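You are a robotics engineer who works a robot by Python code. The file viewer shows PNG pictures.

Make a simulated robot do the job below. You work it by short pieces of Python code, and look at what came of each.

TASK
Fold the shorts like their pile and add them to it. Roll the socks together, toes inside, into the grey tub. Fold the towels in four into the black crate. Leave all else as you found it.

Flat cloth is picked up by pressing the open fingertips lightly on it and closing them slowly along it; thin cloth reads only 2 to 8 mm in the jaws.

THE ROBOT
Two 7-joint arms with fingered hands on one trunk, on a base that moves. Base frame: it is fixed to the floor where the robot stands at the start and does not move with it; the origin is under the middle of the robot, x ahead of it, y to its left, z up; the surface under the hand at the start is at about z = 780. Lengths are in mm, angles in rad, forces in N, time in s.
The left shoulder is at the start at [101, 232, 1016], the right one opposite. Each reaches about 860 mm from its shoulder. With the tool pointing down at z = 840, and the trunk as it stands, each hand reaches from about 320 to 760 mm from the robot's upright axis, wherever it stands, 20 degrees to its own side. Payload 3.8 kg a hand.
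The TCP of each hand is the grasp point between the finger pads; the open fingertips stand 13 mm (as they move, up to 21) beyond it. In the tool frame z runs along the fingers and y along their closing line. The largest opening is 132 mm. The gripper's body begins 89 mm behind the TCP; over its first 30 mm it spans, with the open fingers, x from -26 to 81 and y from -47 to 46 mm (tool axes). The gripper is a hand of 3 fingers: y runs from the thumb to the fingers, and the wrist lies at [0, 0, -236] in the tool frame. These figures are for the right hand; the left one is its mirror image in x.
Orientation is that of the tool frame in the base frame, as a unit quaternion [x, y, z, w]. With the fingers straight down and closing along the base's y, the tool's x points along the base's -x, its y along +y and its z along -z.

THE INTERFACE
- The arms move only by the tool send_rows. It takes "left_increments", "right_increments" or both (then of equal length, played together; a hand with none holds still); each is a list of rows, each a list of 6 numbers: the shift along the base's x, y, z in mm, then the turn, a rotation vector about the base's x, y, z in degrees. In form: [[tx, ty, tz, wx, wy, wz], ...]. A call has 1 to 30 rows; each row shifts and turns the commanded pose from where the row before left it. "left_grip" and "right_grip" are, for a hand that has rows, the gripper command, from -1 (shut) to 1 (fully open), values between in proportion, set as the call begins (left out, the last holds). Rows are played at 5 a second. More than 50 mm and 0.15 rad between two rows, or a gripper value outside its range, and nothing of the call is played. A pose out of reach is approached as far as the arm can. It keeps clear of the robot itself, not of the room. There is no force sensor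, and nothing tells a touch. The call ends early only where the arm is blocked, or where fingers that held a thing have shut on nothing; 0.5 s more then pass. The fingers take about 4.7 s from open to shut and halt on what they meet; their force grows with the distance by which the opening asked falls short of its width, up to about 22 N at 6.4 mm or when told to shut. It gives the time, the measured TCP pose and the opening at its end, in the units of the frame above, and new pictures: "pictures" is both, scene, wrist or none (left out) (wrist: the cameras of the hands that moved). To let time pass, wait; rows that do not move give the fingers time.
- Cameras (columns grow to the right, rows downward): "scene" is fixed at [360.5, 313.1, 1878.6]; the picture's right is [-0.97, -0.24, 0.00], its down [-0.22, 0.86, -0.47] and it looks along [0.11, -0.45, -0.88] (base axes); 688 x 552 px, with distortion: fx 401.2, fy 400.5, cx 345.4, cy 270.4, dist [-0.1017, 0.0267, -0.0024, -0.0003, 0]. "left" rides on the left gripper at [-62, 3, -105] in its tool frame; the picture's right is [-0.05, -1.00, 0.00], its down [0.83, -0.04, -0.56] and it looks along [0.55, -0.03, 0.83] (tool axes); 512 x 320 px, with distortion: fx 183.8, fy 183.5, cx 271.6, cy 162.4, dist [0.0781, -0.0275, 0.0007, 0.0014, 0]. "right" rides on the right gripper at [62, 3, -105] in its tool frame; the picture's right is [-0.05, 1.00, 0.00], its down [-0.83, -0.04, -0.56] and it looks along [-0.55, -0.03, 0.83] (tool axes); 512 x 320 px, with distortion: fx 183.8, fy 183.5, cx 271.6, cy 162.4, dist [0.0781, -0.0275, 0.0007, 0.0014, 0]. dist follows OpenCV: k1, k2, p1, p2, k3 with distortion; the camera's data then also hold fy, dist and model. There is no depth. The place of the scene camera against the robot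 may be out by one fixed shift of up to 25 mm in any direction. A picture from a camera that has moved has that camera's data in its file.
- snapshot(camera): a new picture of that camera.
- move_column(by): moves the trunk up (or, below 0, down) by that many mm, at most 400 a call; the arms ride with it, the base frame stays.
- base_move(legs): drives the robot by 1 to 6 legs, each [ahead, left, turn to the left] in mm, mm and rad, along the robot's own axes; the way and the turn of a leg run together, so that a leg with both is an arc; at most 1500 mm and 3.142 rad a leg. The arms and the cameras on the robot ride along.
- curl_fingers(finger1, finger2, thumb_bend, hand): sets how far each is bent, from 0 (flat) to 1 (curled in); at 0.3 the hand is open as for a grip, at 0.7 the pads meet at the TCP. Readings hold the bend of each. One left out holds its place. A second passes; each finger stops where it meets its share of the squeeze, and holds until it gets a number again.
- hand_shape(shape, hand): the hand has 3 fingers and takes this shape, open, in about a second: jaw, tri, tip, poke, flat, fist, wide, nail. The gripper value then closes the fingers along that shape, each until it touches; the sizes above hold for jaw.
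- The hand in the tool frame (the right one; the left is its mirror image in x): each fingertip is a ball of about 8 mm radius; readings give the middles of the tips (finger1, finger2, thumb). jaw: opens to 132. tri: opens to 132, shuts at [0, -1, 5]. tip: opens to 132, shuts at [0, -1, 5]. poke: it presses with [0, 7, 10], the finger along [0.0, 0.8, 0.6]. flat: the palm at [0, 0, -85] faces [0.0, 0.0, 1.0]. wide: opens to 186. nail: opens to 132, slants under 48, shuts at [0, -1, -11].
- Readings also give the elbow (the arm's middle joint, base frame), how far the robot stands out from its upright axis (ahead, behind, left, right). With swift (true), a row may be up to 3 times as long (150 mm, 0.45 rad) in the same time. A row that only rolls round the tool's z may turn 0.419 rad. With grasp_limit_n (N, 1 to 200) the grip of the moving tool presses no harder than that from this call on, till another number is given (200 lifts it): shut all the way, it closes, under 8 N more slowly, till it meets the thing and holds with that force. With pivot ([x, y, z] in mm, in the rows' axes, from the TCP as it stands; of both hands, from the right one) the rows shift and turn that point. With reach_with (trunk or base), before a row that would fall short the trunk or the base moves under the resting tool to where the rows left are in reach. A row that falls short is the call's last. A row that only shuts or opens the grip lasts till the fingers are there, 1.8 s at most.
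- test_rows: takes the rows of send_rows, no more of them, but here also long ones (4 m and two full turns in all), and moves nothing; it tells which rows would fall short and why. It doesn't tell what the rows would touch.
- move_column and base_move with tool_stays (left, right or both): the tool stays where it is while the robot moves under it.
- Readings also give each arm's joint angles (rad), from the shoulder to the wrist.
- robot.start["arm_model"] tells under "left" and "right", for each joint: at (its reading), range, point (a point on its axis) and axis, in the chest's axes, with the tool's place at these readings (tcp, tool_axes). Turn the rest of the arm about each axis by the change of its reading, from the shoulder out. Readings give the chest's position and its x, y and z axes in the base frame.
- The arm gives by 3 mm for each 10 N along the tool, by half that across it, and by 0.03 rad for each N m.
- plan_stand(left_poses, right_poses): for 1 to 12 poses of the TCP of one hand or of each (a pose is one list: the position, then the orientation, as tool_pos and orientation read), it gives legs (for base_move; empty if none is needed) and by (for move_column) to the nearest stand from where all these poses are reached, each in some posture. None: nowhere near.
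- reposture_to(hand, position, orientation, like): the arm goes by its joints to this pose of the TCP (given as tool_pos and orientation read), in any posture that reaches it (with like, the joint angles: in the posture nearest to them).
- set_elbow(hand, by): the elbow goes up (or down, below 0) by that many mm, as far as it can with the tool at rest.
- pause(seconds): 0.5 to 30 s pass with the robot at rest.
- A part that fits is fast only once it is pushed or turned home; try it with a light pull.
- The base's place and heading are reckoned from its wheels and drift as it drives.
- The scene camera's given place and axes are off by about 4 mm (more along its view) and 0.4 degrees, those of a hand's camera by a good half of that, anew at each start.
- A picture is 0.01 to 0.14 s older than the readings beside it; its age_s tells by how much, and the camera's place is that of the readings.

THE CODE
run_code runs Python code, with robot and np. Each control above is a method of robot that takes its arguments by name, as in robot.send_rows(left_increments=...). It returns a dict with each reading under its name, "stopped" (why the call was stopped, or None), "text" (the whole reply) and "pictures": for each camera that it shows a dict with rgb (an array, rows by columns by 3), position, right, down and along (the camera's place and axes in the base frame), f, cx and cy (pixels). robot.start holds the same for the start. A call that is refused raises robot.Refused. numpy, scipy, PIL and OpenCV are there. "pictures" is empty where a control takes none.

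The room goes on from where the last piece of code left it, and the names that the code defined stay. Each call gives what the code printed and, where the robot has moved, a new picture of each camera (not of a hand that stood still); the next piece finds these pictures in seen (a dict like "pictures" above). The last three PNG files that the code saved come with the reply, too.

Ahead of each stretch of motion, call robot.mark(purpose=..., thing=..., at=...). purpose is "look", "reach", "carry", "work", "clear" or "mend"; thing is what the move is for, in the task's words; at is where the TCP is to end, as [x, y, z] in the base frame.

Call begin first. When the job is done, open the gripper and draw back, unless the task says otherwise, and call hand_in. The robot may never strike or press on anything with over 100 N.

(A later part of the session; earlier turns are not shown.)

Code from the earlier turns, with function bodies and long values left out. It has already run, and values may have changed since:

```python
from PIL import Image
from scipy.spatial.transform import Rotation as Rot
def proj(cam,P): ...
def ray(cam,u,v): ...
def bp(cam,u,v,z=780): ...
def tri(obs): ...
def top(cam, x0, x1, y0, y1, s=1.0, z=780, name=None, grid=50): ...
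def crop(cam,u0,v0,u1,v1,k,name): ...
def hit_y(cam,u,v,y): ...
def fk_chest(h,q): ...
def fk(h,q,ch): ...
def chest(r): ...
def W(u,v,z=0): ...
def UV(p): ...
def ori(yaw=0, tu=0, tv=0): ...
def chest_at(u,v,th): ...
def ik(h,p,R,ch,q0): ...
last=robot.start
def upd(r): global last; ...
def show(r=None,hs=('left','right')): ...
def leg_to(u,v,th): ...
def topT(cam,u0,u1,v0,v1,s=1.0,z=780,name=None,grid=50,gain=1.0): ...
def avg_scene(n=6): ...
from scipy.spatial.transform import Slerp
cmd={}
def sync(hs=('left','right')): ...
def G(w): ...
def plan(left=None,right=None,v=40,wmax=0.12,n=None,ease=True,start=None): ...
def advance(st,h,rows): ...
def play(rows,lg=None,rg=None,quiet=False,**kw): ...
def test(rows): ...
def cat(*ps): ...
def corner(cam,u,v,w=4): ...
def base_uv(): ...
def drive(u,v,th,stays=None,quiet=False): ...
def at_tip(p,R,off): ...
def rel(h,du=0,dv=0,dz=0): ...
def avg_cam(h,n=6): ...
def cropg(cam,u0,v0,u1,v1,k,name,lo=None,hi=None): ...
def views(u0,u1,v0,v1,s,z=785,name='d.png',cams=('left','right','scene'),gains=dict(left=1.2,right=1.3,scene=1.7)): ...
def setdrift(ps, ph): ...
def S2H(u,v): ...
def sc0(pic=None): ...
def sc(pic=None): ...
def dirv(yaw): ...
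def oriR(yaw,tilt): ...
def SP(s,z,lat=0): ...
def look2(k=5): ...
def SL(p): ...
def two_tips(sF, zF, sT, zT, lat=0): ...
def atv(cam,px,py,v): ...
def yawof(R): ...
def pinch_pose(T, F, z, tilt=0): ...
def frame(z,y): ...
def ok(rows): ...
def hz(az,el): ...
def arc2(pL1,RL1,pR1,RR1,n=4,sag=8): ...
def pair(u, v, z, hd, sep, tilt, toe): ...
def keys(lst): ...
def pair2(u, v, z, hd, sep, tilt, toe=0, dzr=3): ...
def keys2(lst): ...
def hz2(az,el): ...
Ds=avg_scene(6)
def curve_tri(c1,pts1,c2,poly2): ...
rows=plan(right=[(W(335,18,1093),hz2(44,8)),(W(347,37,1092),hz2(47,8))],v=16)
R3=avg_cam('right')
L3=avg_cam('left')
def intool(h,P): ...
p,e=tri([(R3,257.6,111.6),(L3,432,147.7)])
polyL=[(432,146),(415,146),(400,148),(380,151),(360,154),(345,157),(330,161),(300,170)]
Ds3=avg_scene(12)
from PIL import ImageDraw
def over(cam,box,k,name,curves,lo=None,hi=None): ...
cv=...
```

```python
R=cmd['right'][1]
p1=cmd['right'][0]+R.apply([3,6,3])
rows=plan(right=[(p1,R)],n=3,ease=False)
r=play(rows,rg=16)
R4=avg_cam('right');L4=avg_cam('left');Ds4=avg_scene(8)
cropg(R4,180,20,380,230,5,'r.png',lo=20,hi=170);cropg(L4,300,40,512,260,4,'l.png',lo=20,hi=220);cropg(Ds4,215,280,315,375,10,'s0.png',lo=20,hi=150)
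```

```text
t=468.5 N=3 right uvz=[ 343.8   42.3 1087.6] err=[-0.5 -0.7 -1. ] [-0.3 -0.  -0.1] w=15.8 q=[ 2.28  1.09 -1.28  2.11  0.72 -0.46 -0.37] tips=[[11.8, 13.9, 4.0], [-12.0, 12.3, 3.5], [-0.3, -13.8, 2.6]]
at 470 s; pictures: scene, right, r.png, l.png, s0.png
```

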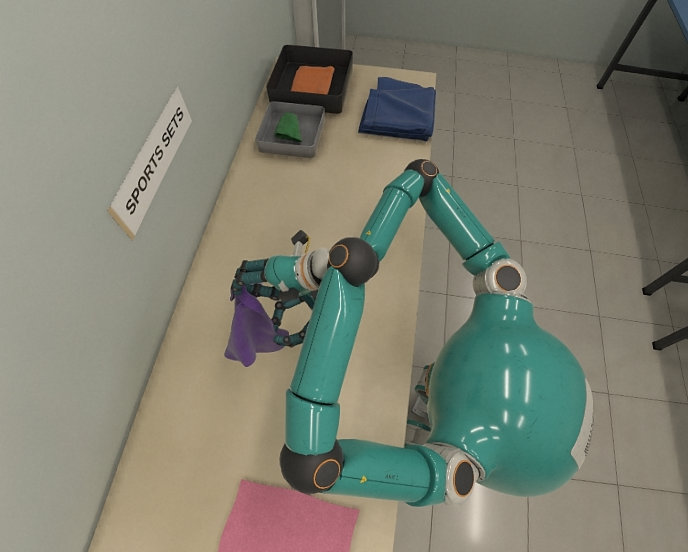

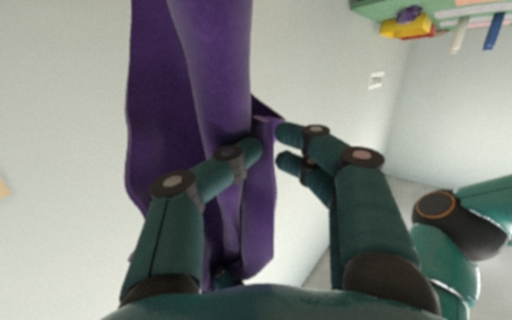

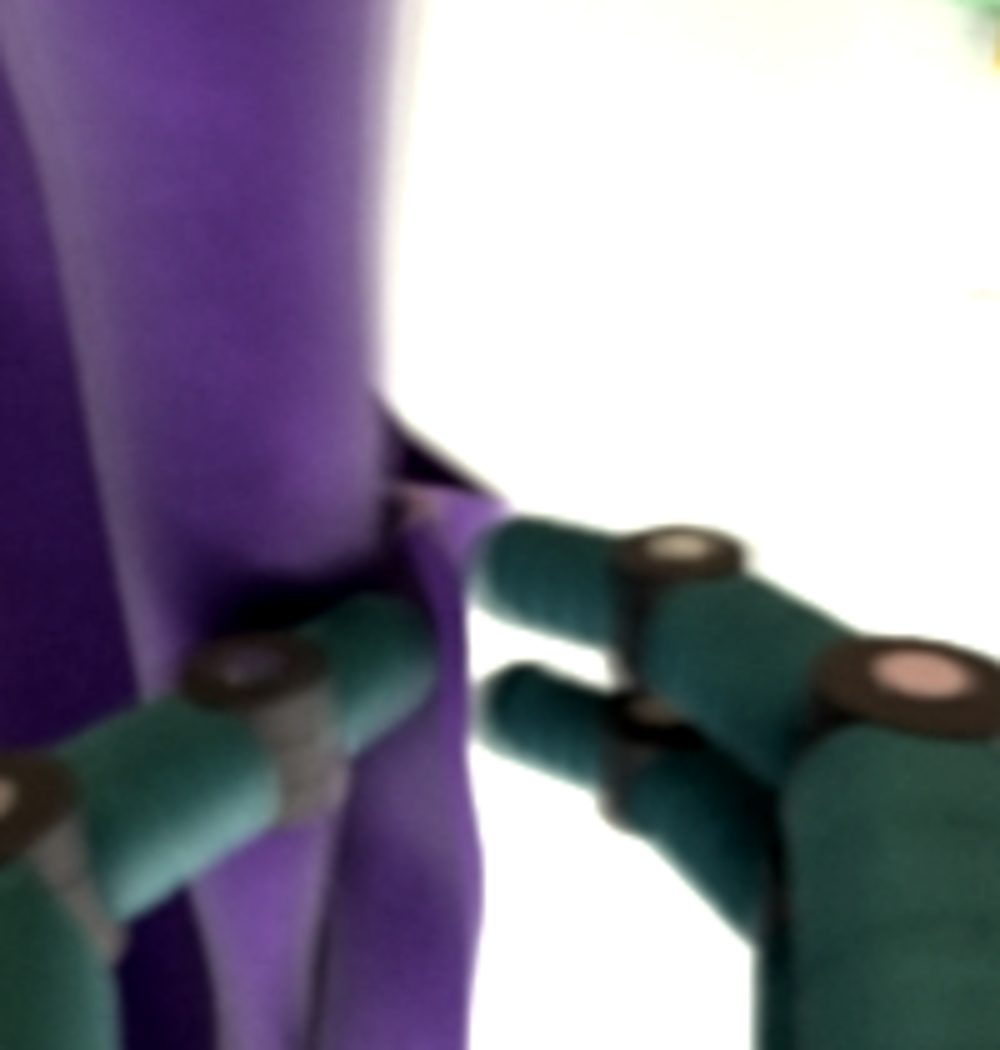

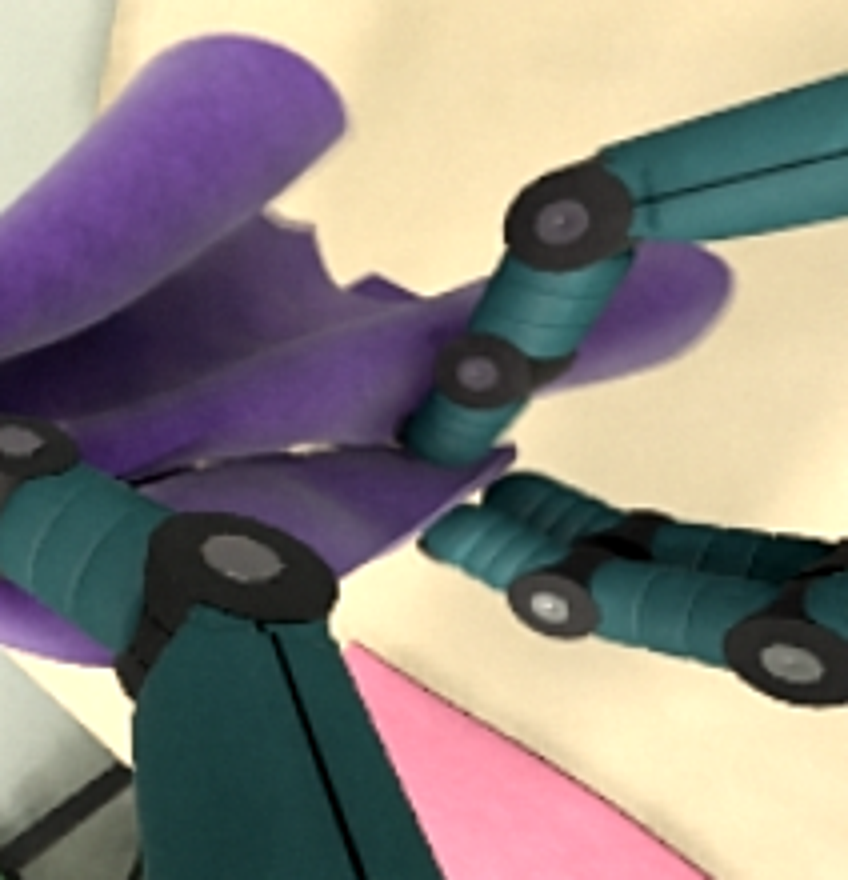

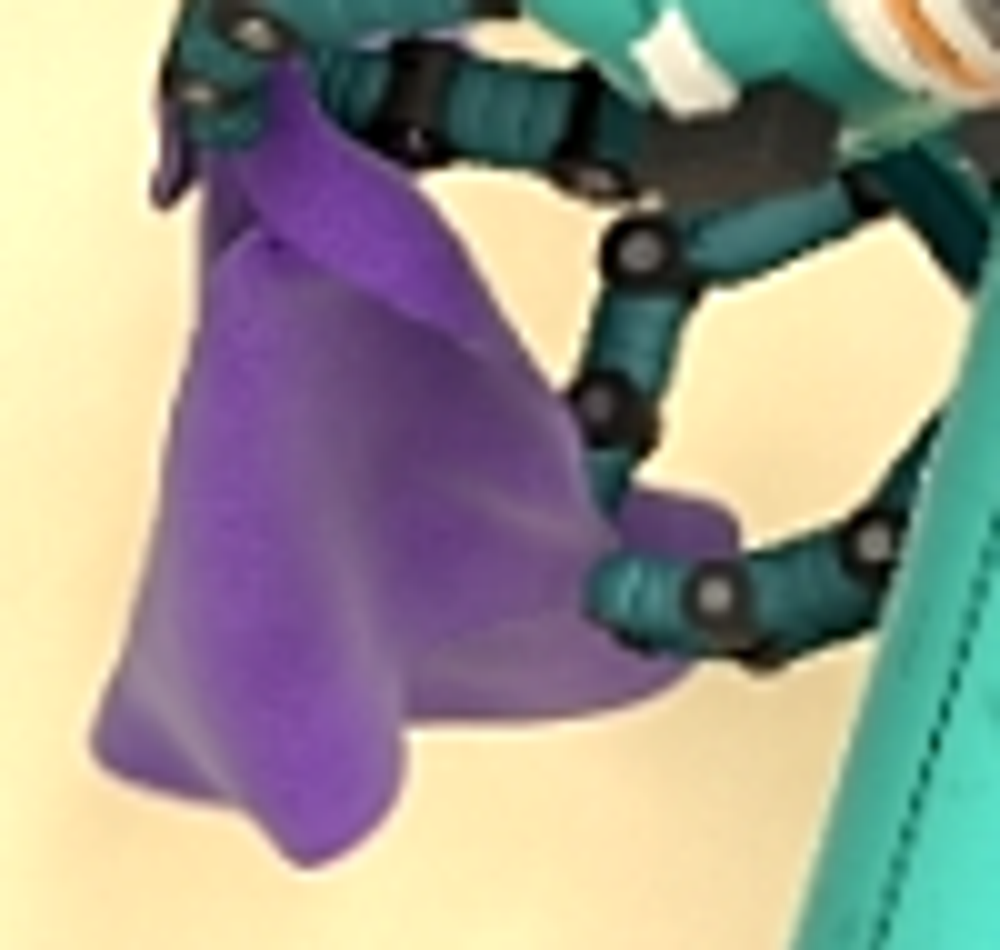

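```python
def tcp_from_thumb(pt,R,y=-24,z=4.2): return W(*pt)-R.apply([0,y,z])
ks=[]
for az,pt in [(42,(364,21,1089)),(27,(363,20,1089)),(12,(364,22,1089))]:
    R=hz2(az,8);ks.append((tcp_from_thumb(pt,R),R))
rows=plan(right=ks,v=12,wmax=0.11)
print(ok(rows))
r=play(rows,rg=31)
R5=avg_cam('right');L5=avg_cam('left');Ds5=avg_scene(8)
cropg(R5,180,20,380,230,5,'r.png',lo=20,hi=170);cropg(L5,300,40,512,260,4,'l.png',lo=20,hi=220);cropg(Ds5,215,280,315,375,10,'s0.png',lo=20,hi=150)
```

```text
ok
t=472.2 N=8 right uvz=[ 355.4   43.6 1089.4] err=[ 0.4 -1.  -0.2] [-0.  -0.1  0. ] w=31.9 q=[ 2.4   0.74 -1.26  2.15  0.5  -1.44  0.01] tips=[[11.8, 23.4, 4.8], [-11.8, 24.0, 4.7], [-0.4, -24.9, 4.1]]
at 473 s; pictures: scene, right, r.png, l.png, s0.png
```

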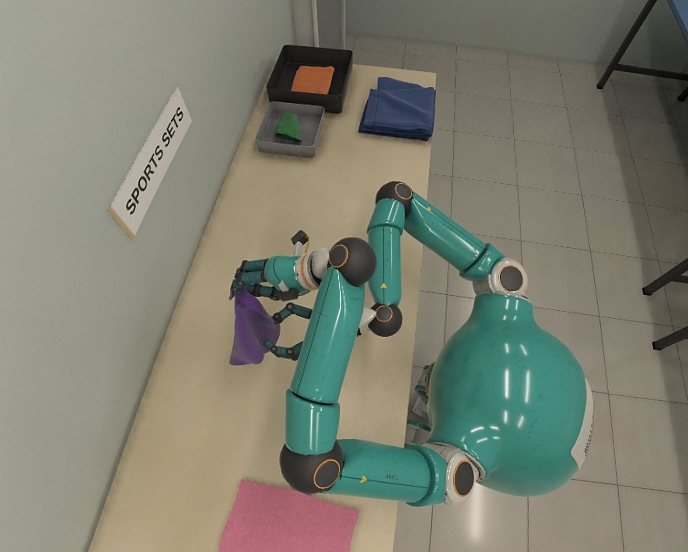

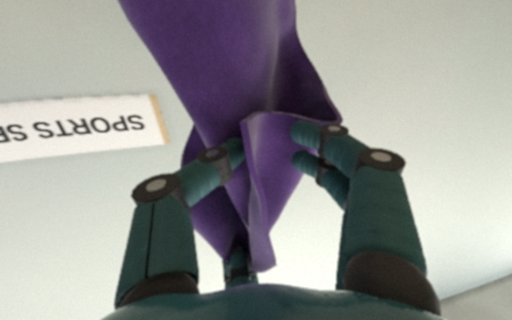

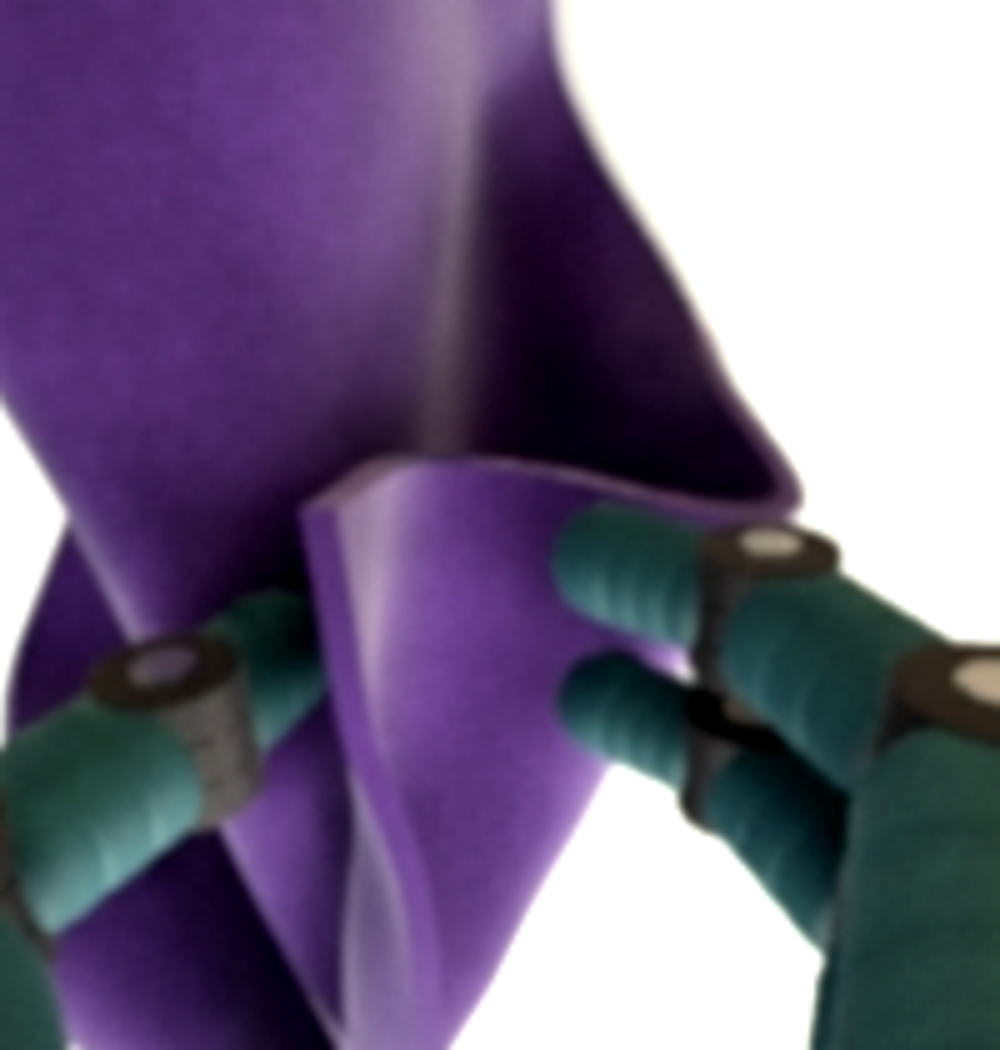

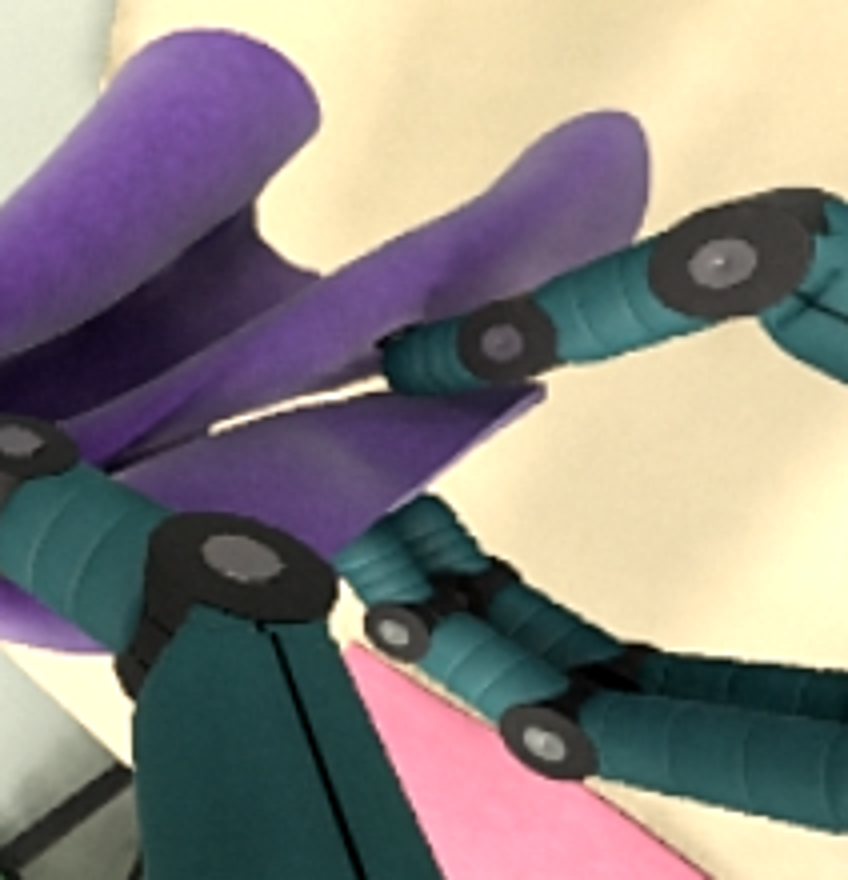

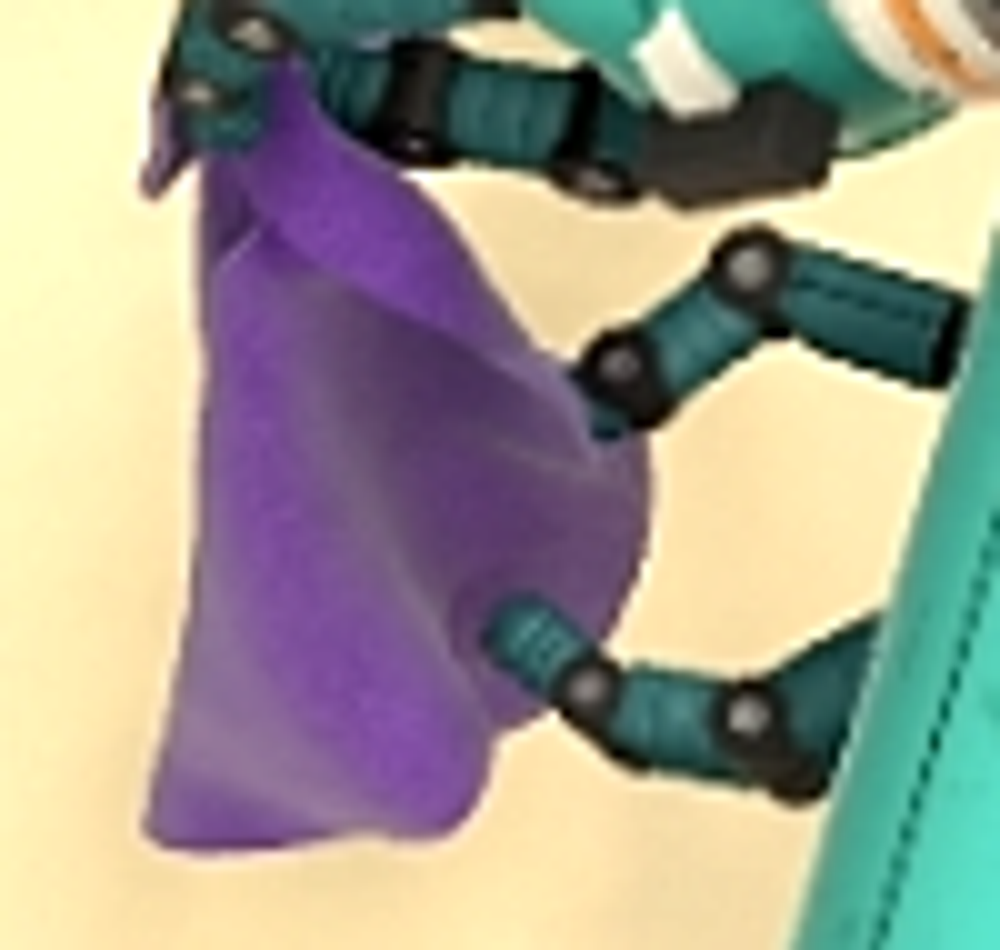

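```python
p,e=tri([(R5,243,121),(L5,436,138)]);print(UV(p).round(),e,intool('right',p))
R=cmd['right'][1]
p1=cmd['right'][0]+R.apply([1,-10,6])
rows=plan(right=[(p1,R)],n=5,ease=False)
rows['right']=np.r_[rows['right'],np.zeros((3,6))]
r=play(rows,rg=0)
R6=avg_cam('right');L6=avg_cam('left');Ds6=avg_scene(8)
cropg(R6,180,20,380,230,5,'r.png',lo=20,hi=170);cropg(L6,300,40,512,260,4,'l.png',lo=20,hi=220);cropg(Ds6,215,280,315,375,10,'s0.png',lo=20,hi=150)
```

```text
[ 348.   26. 1065.] [0.5, 0.5] [ 26.  -15.1  -7.7]
t=475.0 N=8 right uvz=[ 362.3   35.3 1087.4] err=[-0.4 -0.7 -0.4] [-0.  -0.1  0. ] w=0.0 q=[ 2.38  0.76 -1.26  2.15  0.49 -1.41  0.  ] tips=[[12.4, 5.9, 6.8], [-12.5, 4.8, 6.8], [-0.4, -11.6, 5.8]]
at 476 s; pictures: scene, right, r.png, l.png, s0.png
```

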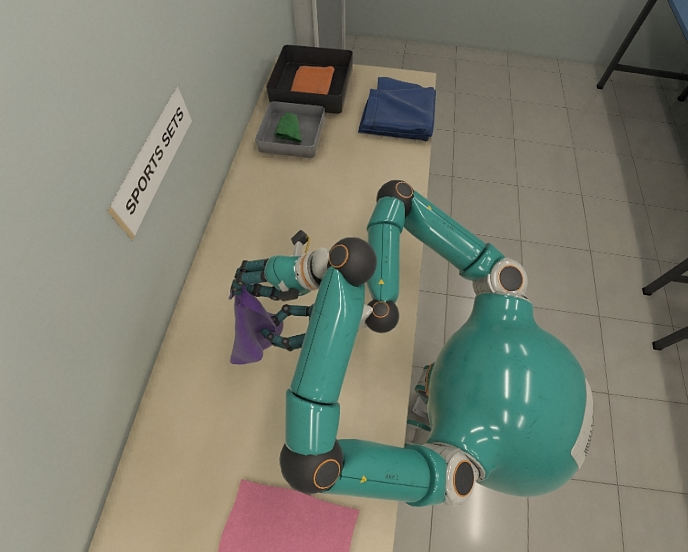

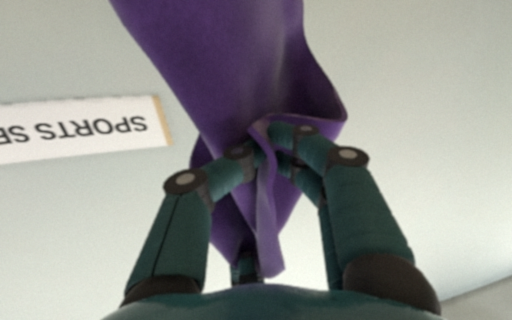

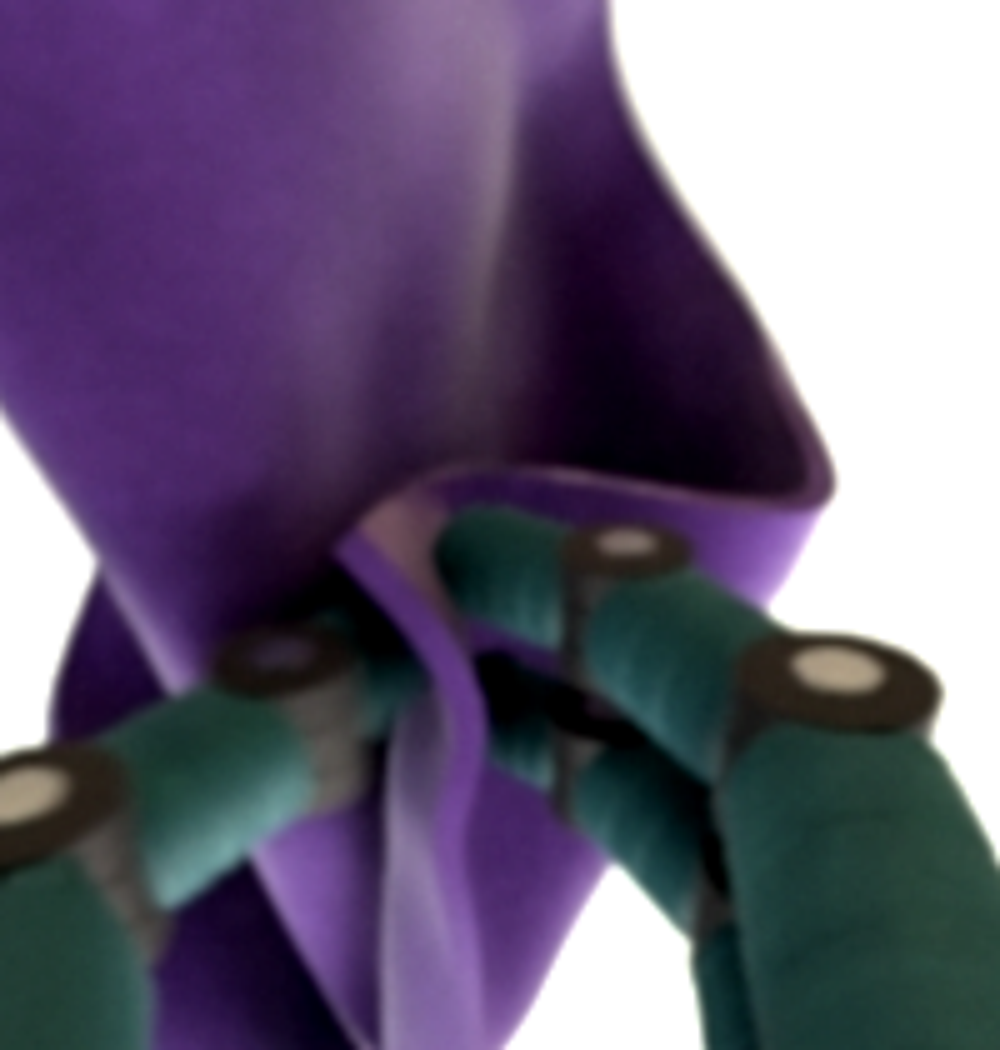

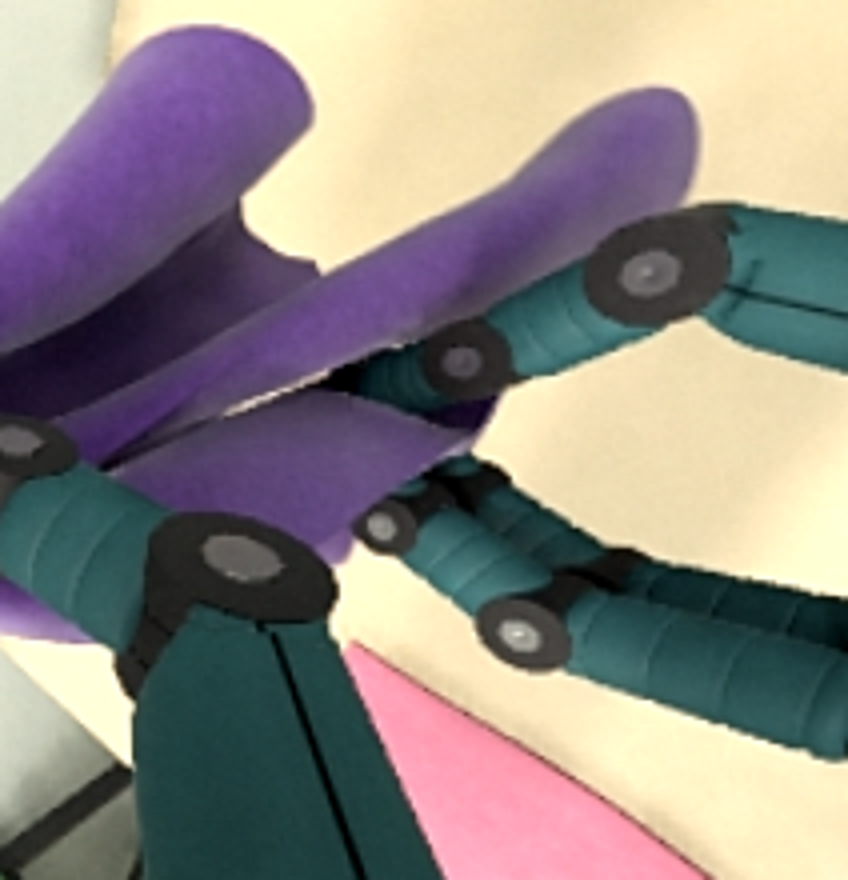

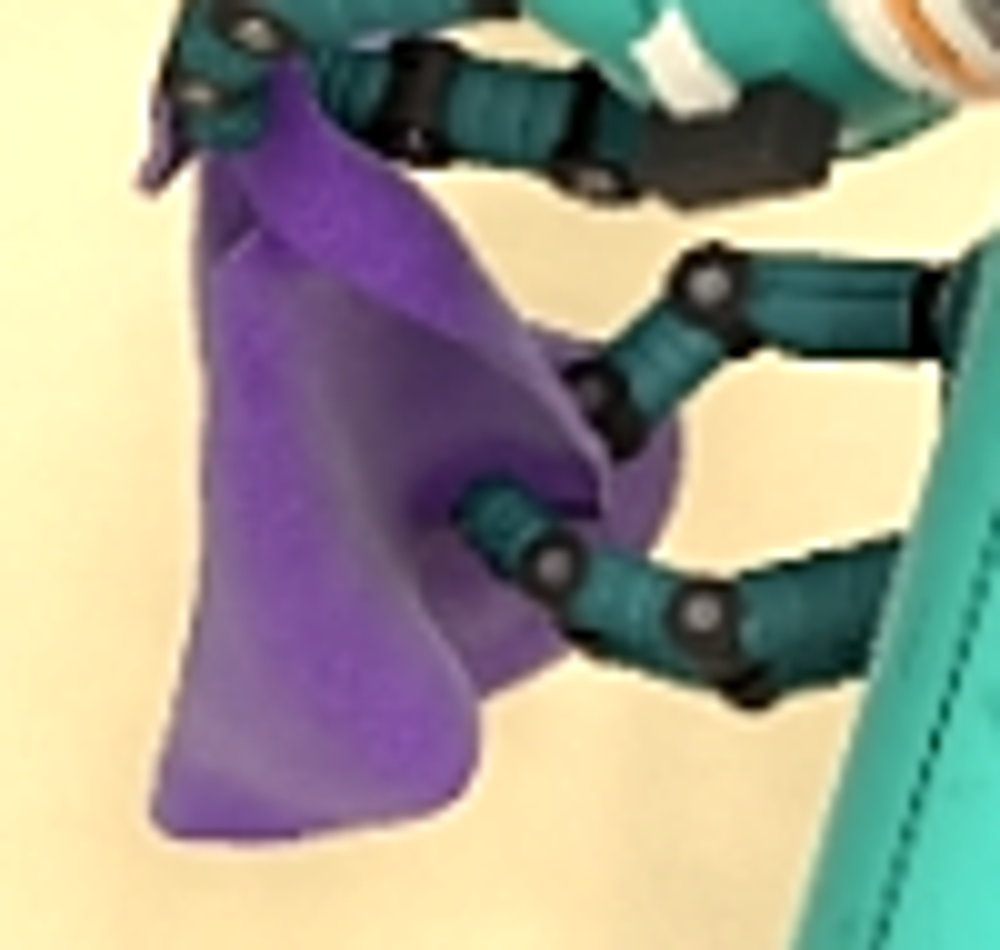

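```python
pL0,RL0=cmd['left'];pR0,RR0=cmd['right']
print(np.linalg.norm(pL0-pR0))
RR1=oriR(90+8,-62)
RL1=ori(-100,40)
pL1=W(392,112,1195);pR1=W(362,-18,1205)
Lk,Rk=arc2(pL1,RL1,pR1,RR1,n=4,sag=8)
print([ (UV(a[0]).round(),UV(b[0]).round()) for a,b in zip(Lk,Rk)])
rowsA=plan(left=Lk,right=Rk,v=32,wmax=0.12)
st={'left':(pL1,RL1),'right':(pR1,RR1)}
rowsB=plan(left=[(W(385,125,1200),RL1),(W(330,215,1215),ori(-110,45))],right=[(W(361,-22,1212),RR1),(W(355,-40,1255),oriR(90+5,-60))],v=30,start=st)
print(len(rowsA['left']),len(rowsB['left']),ok(cat(rowsA,rowsB)))
```

```text
147.15900355456844
[(array([ 391.,   35., 1221.]), array([ 351.,    1., 1093.])), (array([ 391.,   61., 1212.]), array([ 348.,  -22., 1119.])), (array([ 392.,   86., 1204.]), array([ 352.,  -30., 1158.])), (array([ 392.,  112., 1195.]), array([ 362.,  -18., 1205.]))]
15 6 left hand would fall short: row 21 (row 21: joint 1, 6 at its end (1 is at the shoulder); short by 11.0 mm and 0.017 rad; another posture of the arm reaches the last pose
at 476 s; pictures: scene
```

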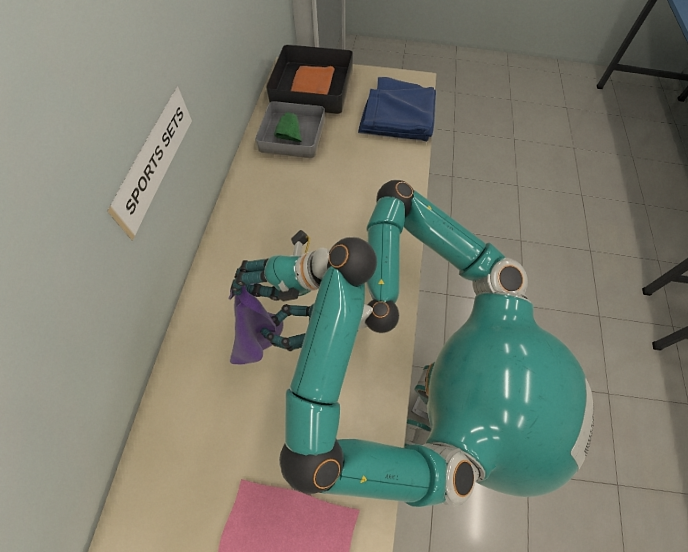

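```python
print(np.round(last['left_joint angles'],2))
for pB,RB in [((370,205,1200),ori(-100,50)),((350,205,1190),ori(-105,58)),((380,210,1215),ori(-100,45))]:
    rowsB=plan(left=[(W(388,125,1198),RL1),(W(*pB),RB)],right=[(W(361,-22,1212),RR1),(W(355,-40,1255),oriR(90+5,-60))],v=30,start=st)
    st2={'left':(W(*pB),RB),'right':(W(355,-40,1255),oriR(95,-60))}
    print(pB,ok(cat(rowsA,rowsB)))
    for az in (-30,-55):
        rowsC=plan(left=[(W(300,150,1020),hz(az,10))],v=45,wmax=.14,start=st2)
        rowsC['right']=np.zeros_like(rowsC['left'])
        AB=cat(rowsA,rowsB)
        big={h:np.r_[AB[h],rowsC[h]] for h in AB}
        print('  ',az,len(big['left']),ok(big))
```

```text
[ 2.83  0.93 -1.27  1.56 -1.85  1.93 -1.83]
(370, 205, 1200) ok
   -30 34 left hand would fall short: row 14, 15, 16, 17 (row 14: joint 4, 6 at its end (1 is at the shoulder); short by 29.0 mm and 0.227 rad; the last pose is in reach with the t
   -55 36 left hand would fall short: row 14, 15, 16, 17, 18 (row 14: joint 4 at its end (1 is at the shoulder); short by 7.0 mm and 0.07 rad; the last pose is in reach with the tr
(350, 205, 1190) ok
   -30 33 left hand would fall short: row 13, 14, 15, 16, 17 (row 13: joint 4, 6 at its end (1 is at the shoulder); short by 24.0 mm and 0.192 rad; the last pose is in reach with t
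   -55 35 left hand would fall short: row 13, 14, 15, 16, 17, 18 (row 13: joint 4, 6 at its end (1 is at the shoulder); short by 18.0 mm and 0.175 rad; the last pose is in reach wi
(380, 210, 1215) ok
   -30 35 left hand would fall short: row 14, 15, 16, 17, 18 (row 14: joint 4 at its end (1 is at the shoulder); short by 13.0 mm and 0.105 rad; the last pose is in reach with the 
   -55 37 left hand would fall short: row 14, 15, 16, 17, 18, 19 (row 14: joint 4 at its end (1 is at the shoulder); short by 4.0 mm and 0.035 rad; the last pose is in reach with t
at 476 s; pictures: scene
```

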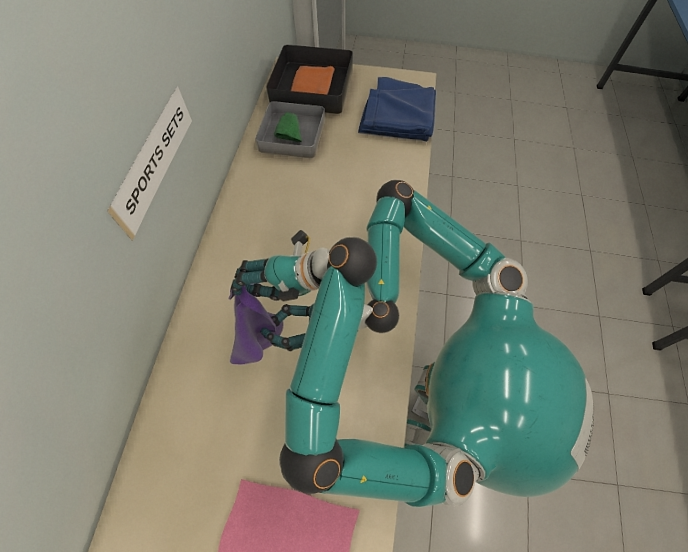

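```python
RR1=oriR(90+8,-62);RL1=ori(-105,42)
pL1=W(455,78,1195);pR1=W(432,-54,1205)
Lk,Rk=arc2(pL1,RL1,pR1,RR1,n=4,sag=8)
rowsA=plan(left=Lk,right=Rk,v=34,wmax=0.13)
st={'left':(pL1,RL1),'right':(pR1,RR1)}
pRh=W(455,-85,1250);RRh=oriR(95,-60)
pB,RB=W(425,180,1185),ori(-118,52)
rowsB=plan(left=[(W(451,90,1198),RL1),(pB,RB)],right=[(W(434,-58,1211),RR1),(pRh,RRh)],v=30,start=st)
AB=cat(rowsA,rowsB);print(len(AB['left']),ok(AB))
st2={'left':(pB,RB),'right':(pRh,RRh)}
for az in (-30,-55,-75):
    rowsC=plan(left=[(W(420,60,1010),hz(az,10))],v=45,wmax=.14,start=st2)
    rowsC['right']=np.zeros_like(rowsC['left'])
    big={h:np.r_[AB[h],rowsC[h]] for h in AB}
    print('  ',az,len(big['left']),ok(big))
```

```text
20 ok
   -30 32 ok
   -55 34 left hand would fall short: row 17 (row 17: joint 5, 7 at its end (1 is at the shoulder); short by 19.0 mm and 0.157 rad; another posture of the arm reaches the last pose
   -75 36 left hand would fall short: row 15, 16, 17, 18 (row 15: joint 1, 7 at its end (1 is at the shoulder); short by 8.0 mm and 0.105 rad; another posture of the arm reaches th
at 476 s; pictures: scene
```

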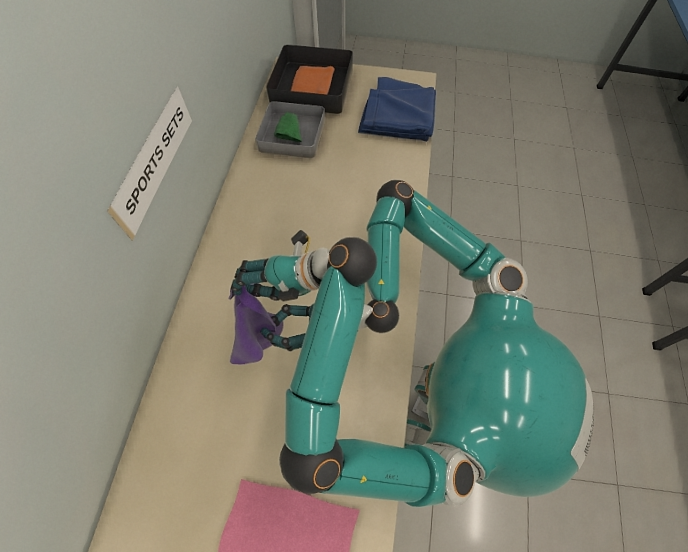

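```python
robot.mark(purpose='work',thing='towels',at=pR1.tolist())
r=play(rowsA)
Ds7=avg_scene(4);cropg(Ds7,150,200,400,420,4,'s0.png')
L7=avg_cam('left',3);cropg(L7,0,0,512,320,2,'l.png')
```

```text
t=479.4 N=14 left uvz=[ 454.4   75.5 1195.6] err=[-0.6 -2.5  0.6] [-0.1 -0.1  0.3] w=0.0 q=[ 2.72  1.08 -1.27  1.42 -1.75  1.87 -2.28] tips=[[-12.4, 7.4, 4.1], [11.9, 8.0, 5.2], [-0.2, -7.3, 3.4]]
t=479.4 N=14 right uvz=[ 431.7  -53.  1204.1] err=[-0.3  1.  -0.9] [-0.1  0.4  0.1] w=0.0 q=[ 2.69  0.86 -1.29  1.51  1.32 -1.21 -2.2 ] tips=[[12.8, 6.4, 6.0], [-12.2, 4.6, 6.0], [-0.3, -7.0, 3.9]]
at 480 s; pictures: scene, right, left, s0.png, l.png
```

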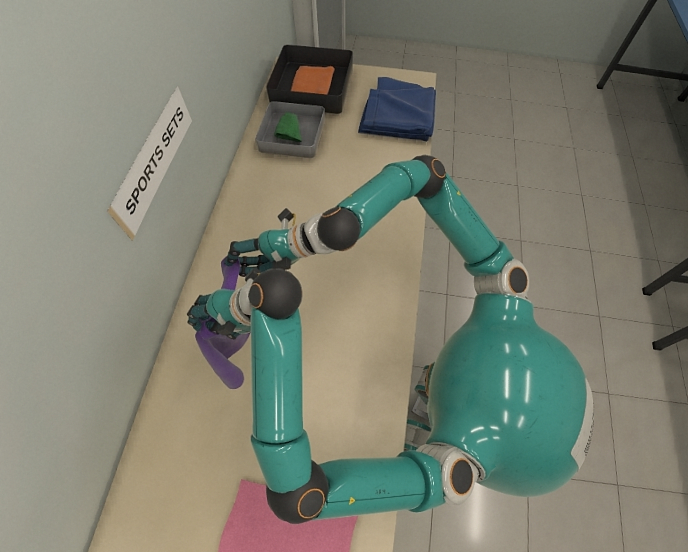

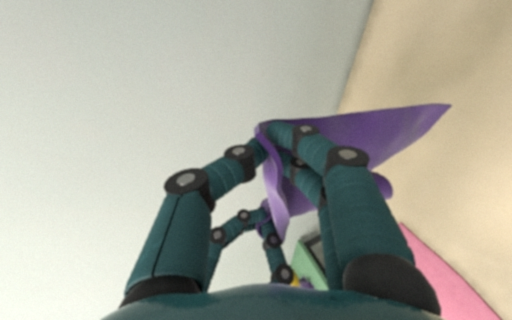

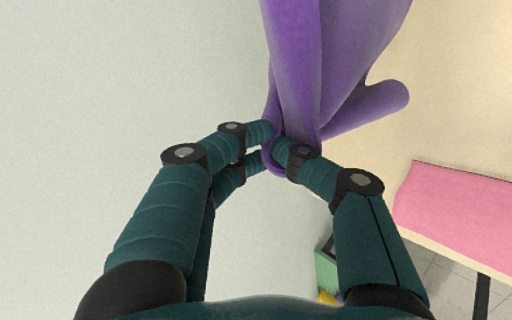

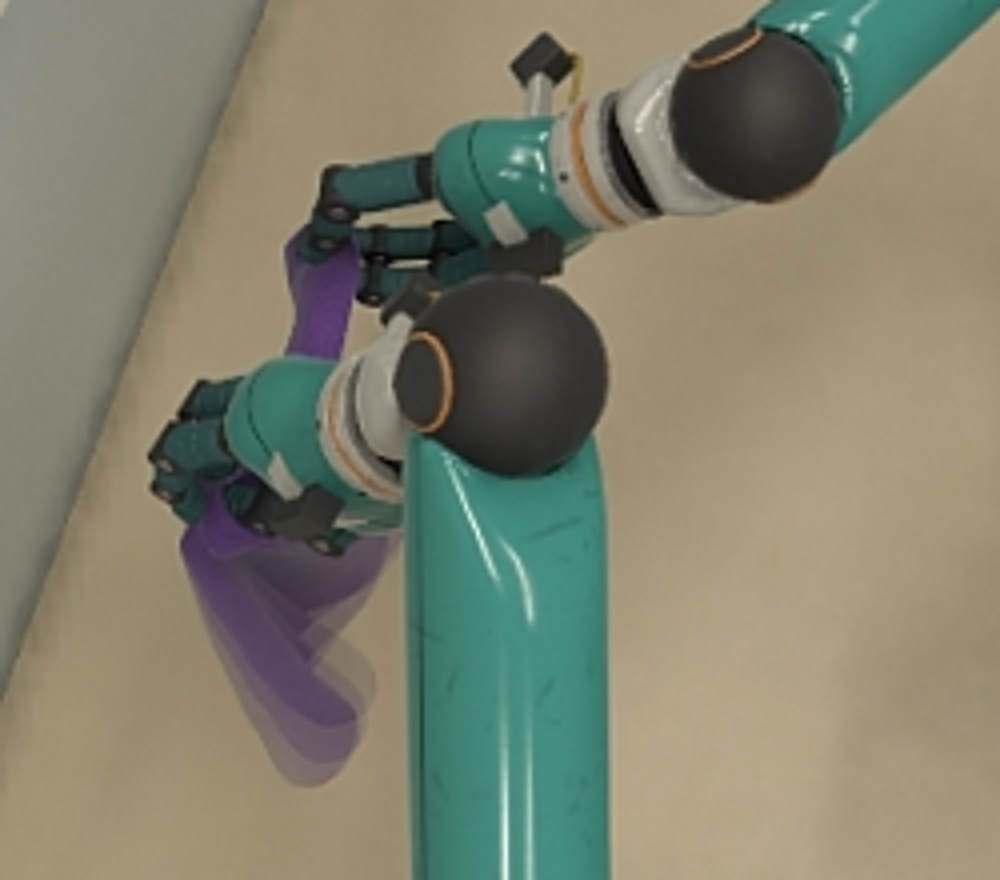

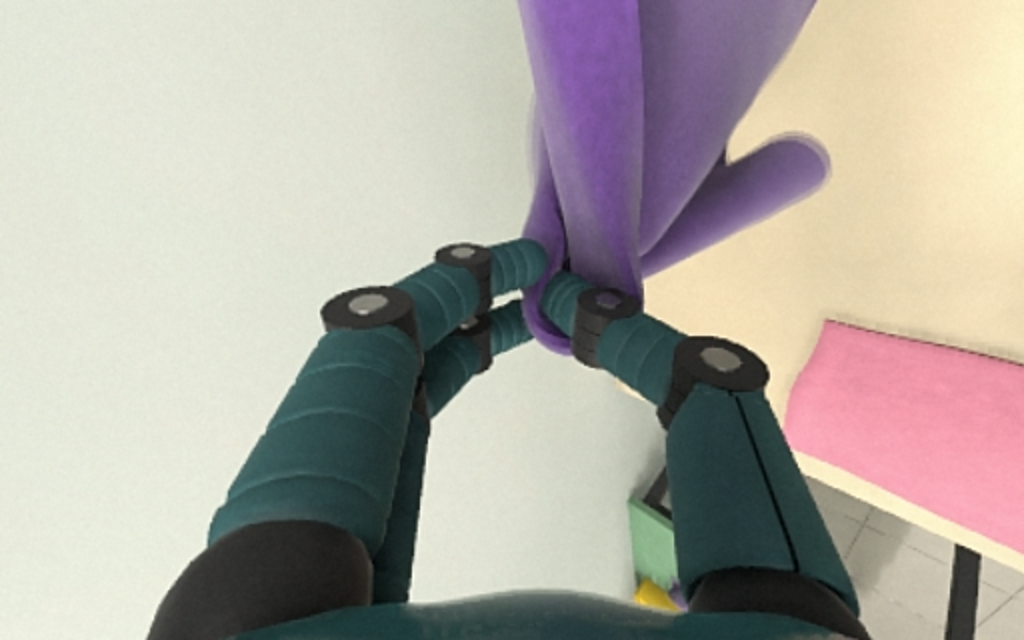

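```python
rowsB=plan(left=[(W(449,78,1203),RL1),(W(428,95,1228),ori(-108,46)),(W(410,170,1190),ori(-116,56))],right=[(W(432,-54,1207),RR1),(W(440,-62,1220),RR1),(pRh,RRh)],v=26)
rowsB={h:np.r_[np.zeros((2,6)),x] for h,x in rowsB.items()}
print(len(rowsB['left']),ok(rowsB))
if ok(rowsB)=='ok':
    robot.mark(purpose='clear',thing='towels',at=W(410,170,1190).tolist())
    r=play(rowsB,lg=40)
```

```text
9 ok
t=487.3 N=9 left uvz=[ 409.8  169.3 1189.2] err=[-0.2 -0.7 -0.8] [ 0.1 -0.4 -0. ] w=42.2 q=[ 2.71  1.45 -1.22  1.98 -1.82  1.84 -2.35] tips=[[-11.3, 27.9, 4.7], [12.2, 27.8, 5.4], [0.4, -30.6, 3.3]]
t=487.3 N=9 right uvz=[ 454.7  -85.  1249.4] err=[-0.3 -0.  -0.6] [-0.1  0.1  0.1] w=0.0 q=[ 2.74  0.8  -1.26  1.23  1.39 -1.27 -2.39] tips=[[12.8, 6.4, 6.0], [-12.2, 4.6, 6.0], [-0.3, -7.0, 3.9]]
at 487 s; pictures: scene, right, left
```

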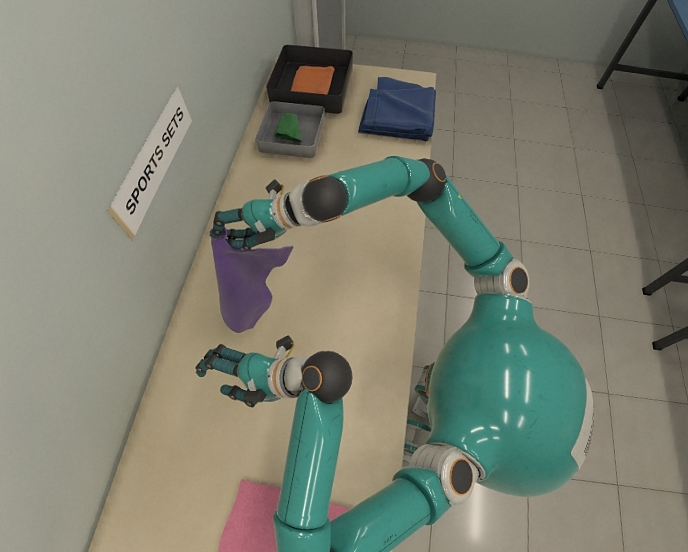

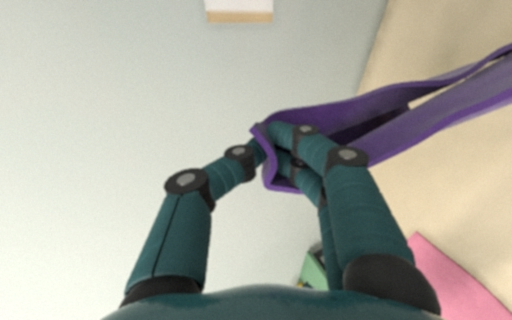

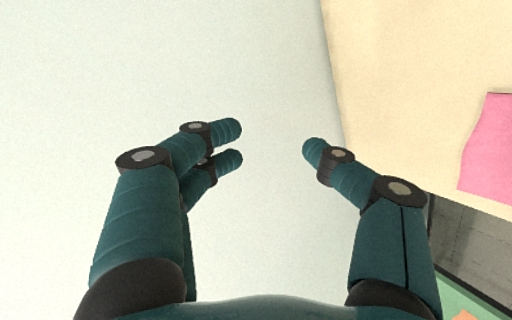

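```python
import time
time.sleep(2.0)
Ds=avg_scene(10);R1=avg_cam('right')
cropg(Ds,190,200,330,350,7,'s0.png',lo=20,hi=160);cropg(R1,220,0,512,240,4,'r.png',lo=10,hi=220)
```

```text
at 493 s; pictures: s0.png, r.png
```

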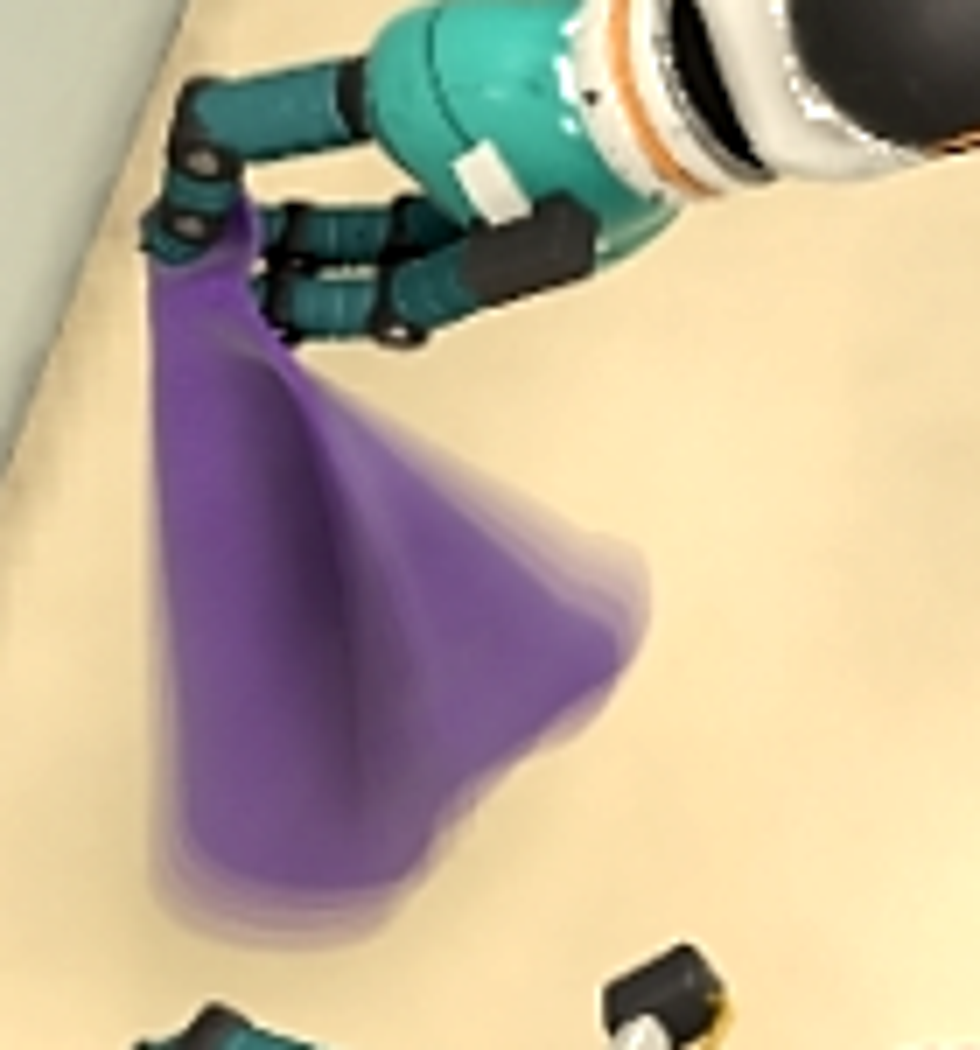

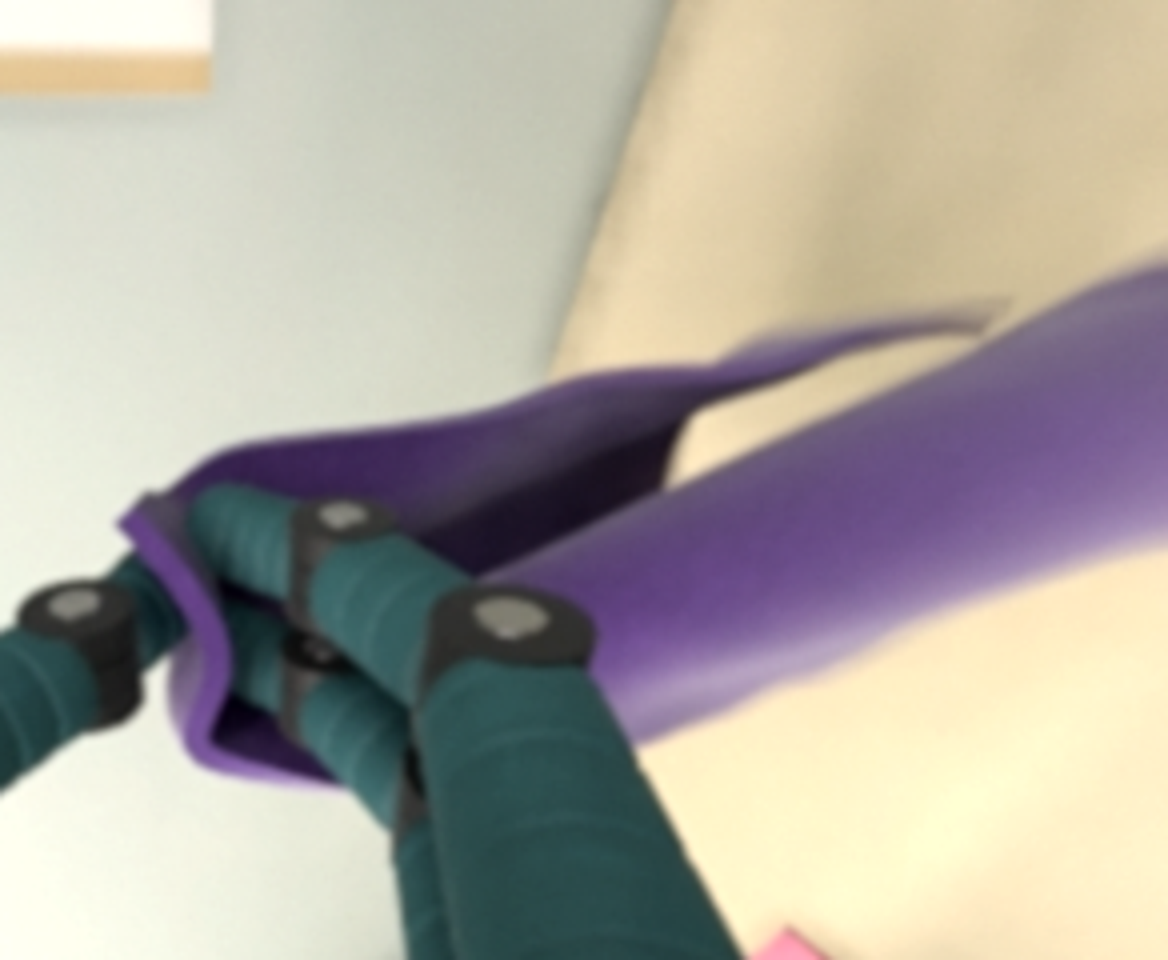

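```python
pC=W(385,55,1000);RC=hz(-38,12)
rowsC=plan(left=[(W(395,130,1100),Slerp([0,1],Rot.concatenate([cmd['left'][1],RC]))(0.55)),(pC,RC)],v=45,wmax=.14)
print(len(rowsC['left']),ok(rowsC))
```

```text
13 left hand would fall short: row 8, 9, 10, 11, 12, 13 (row 8: joint 4 at its end (1 is at the shoulder); short by 8.0 mm and 0.052 rad; another posture of the arm reaches
at 496 s; pictures: scene
```

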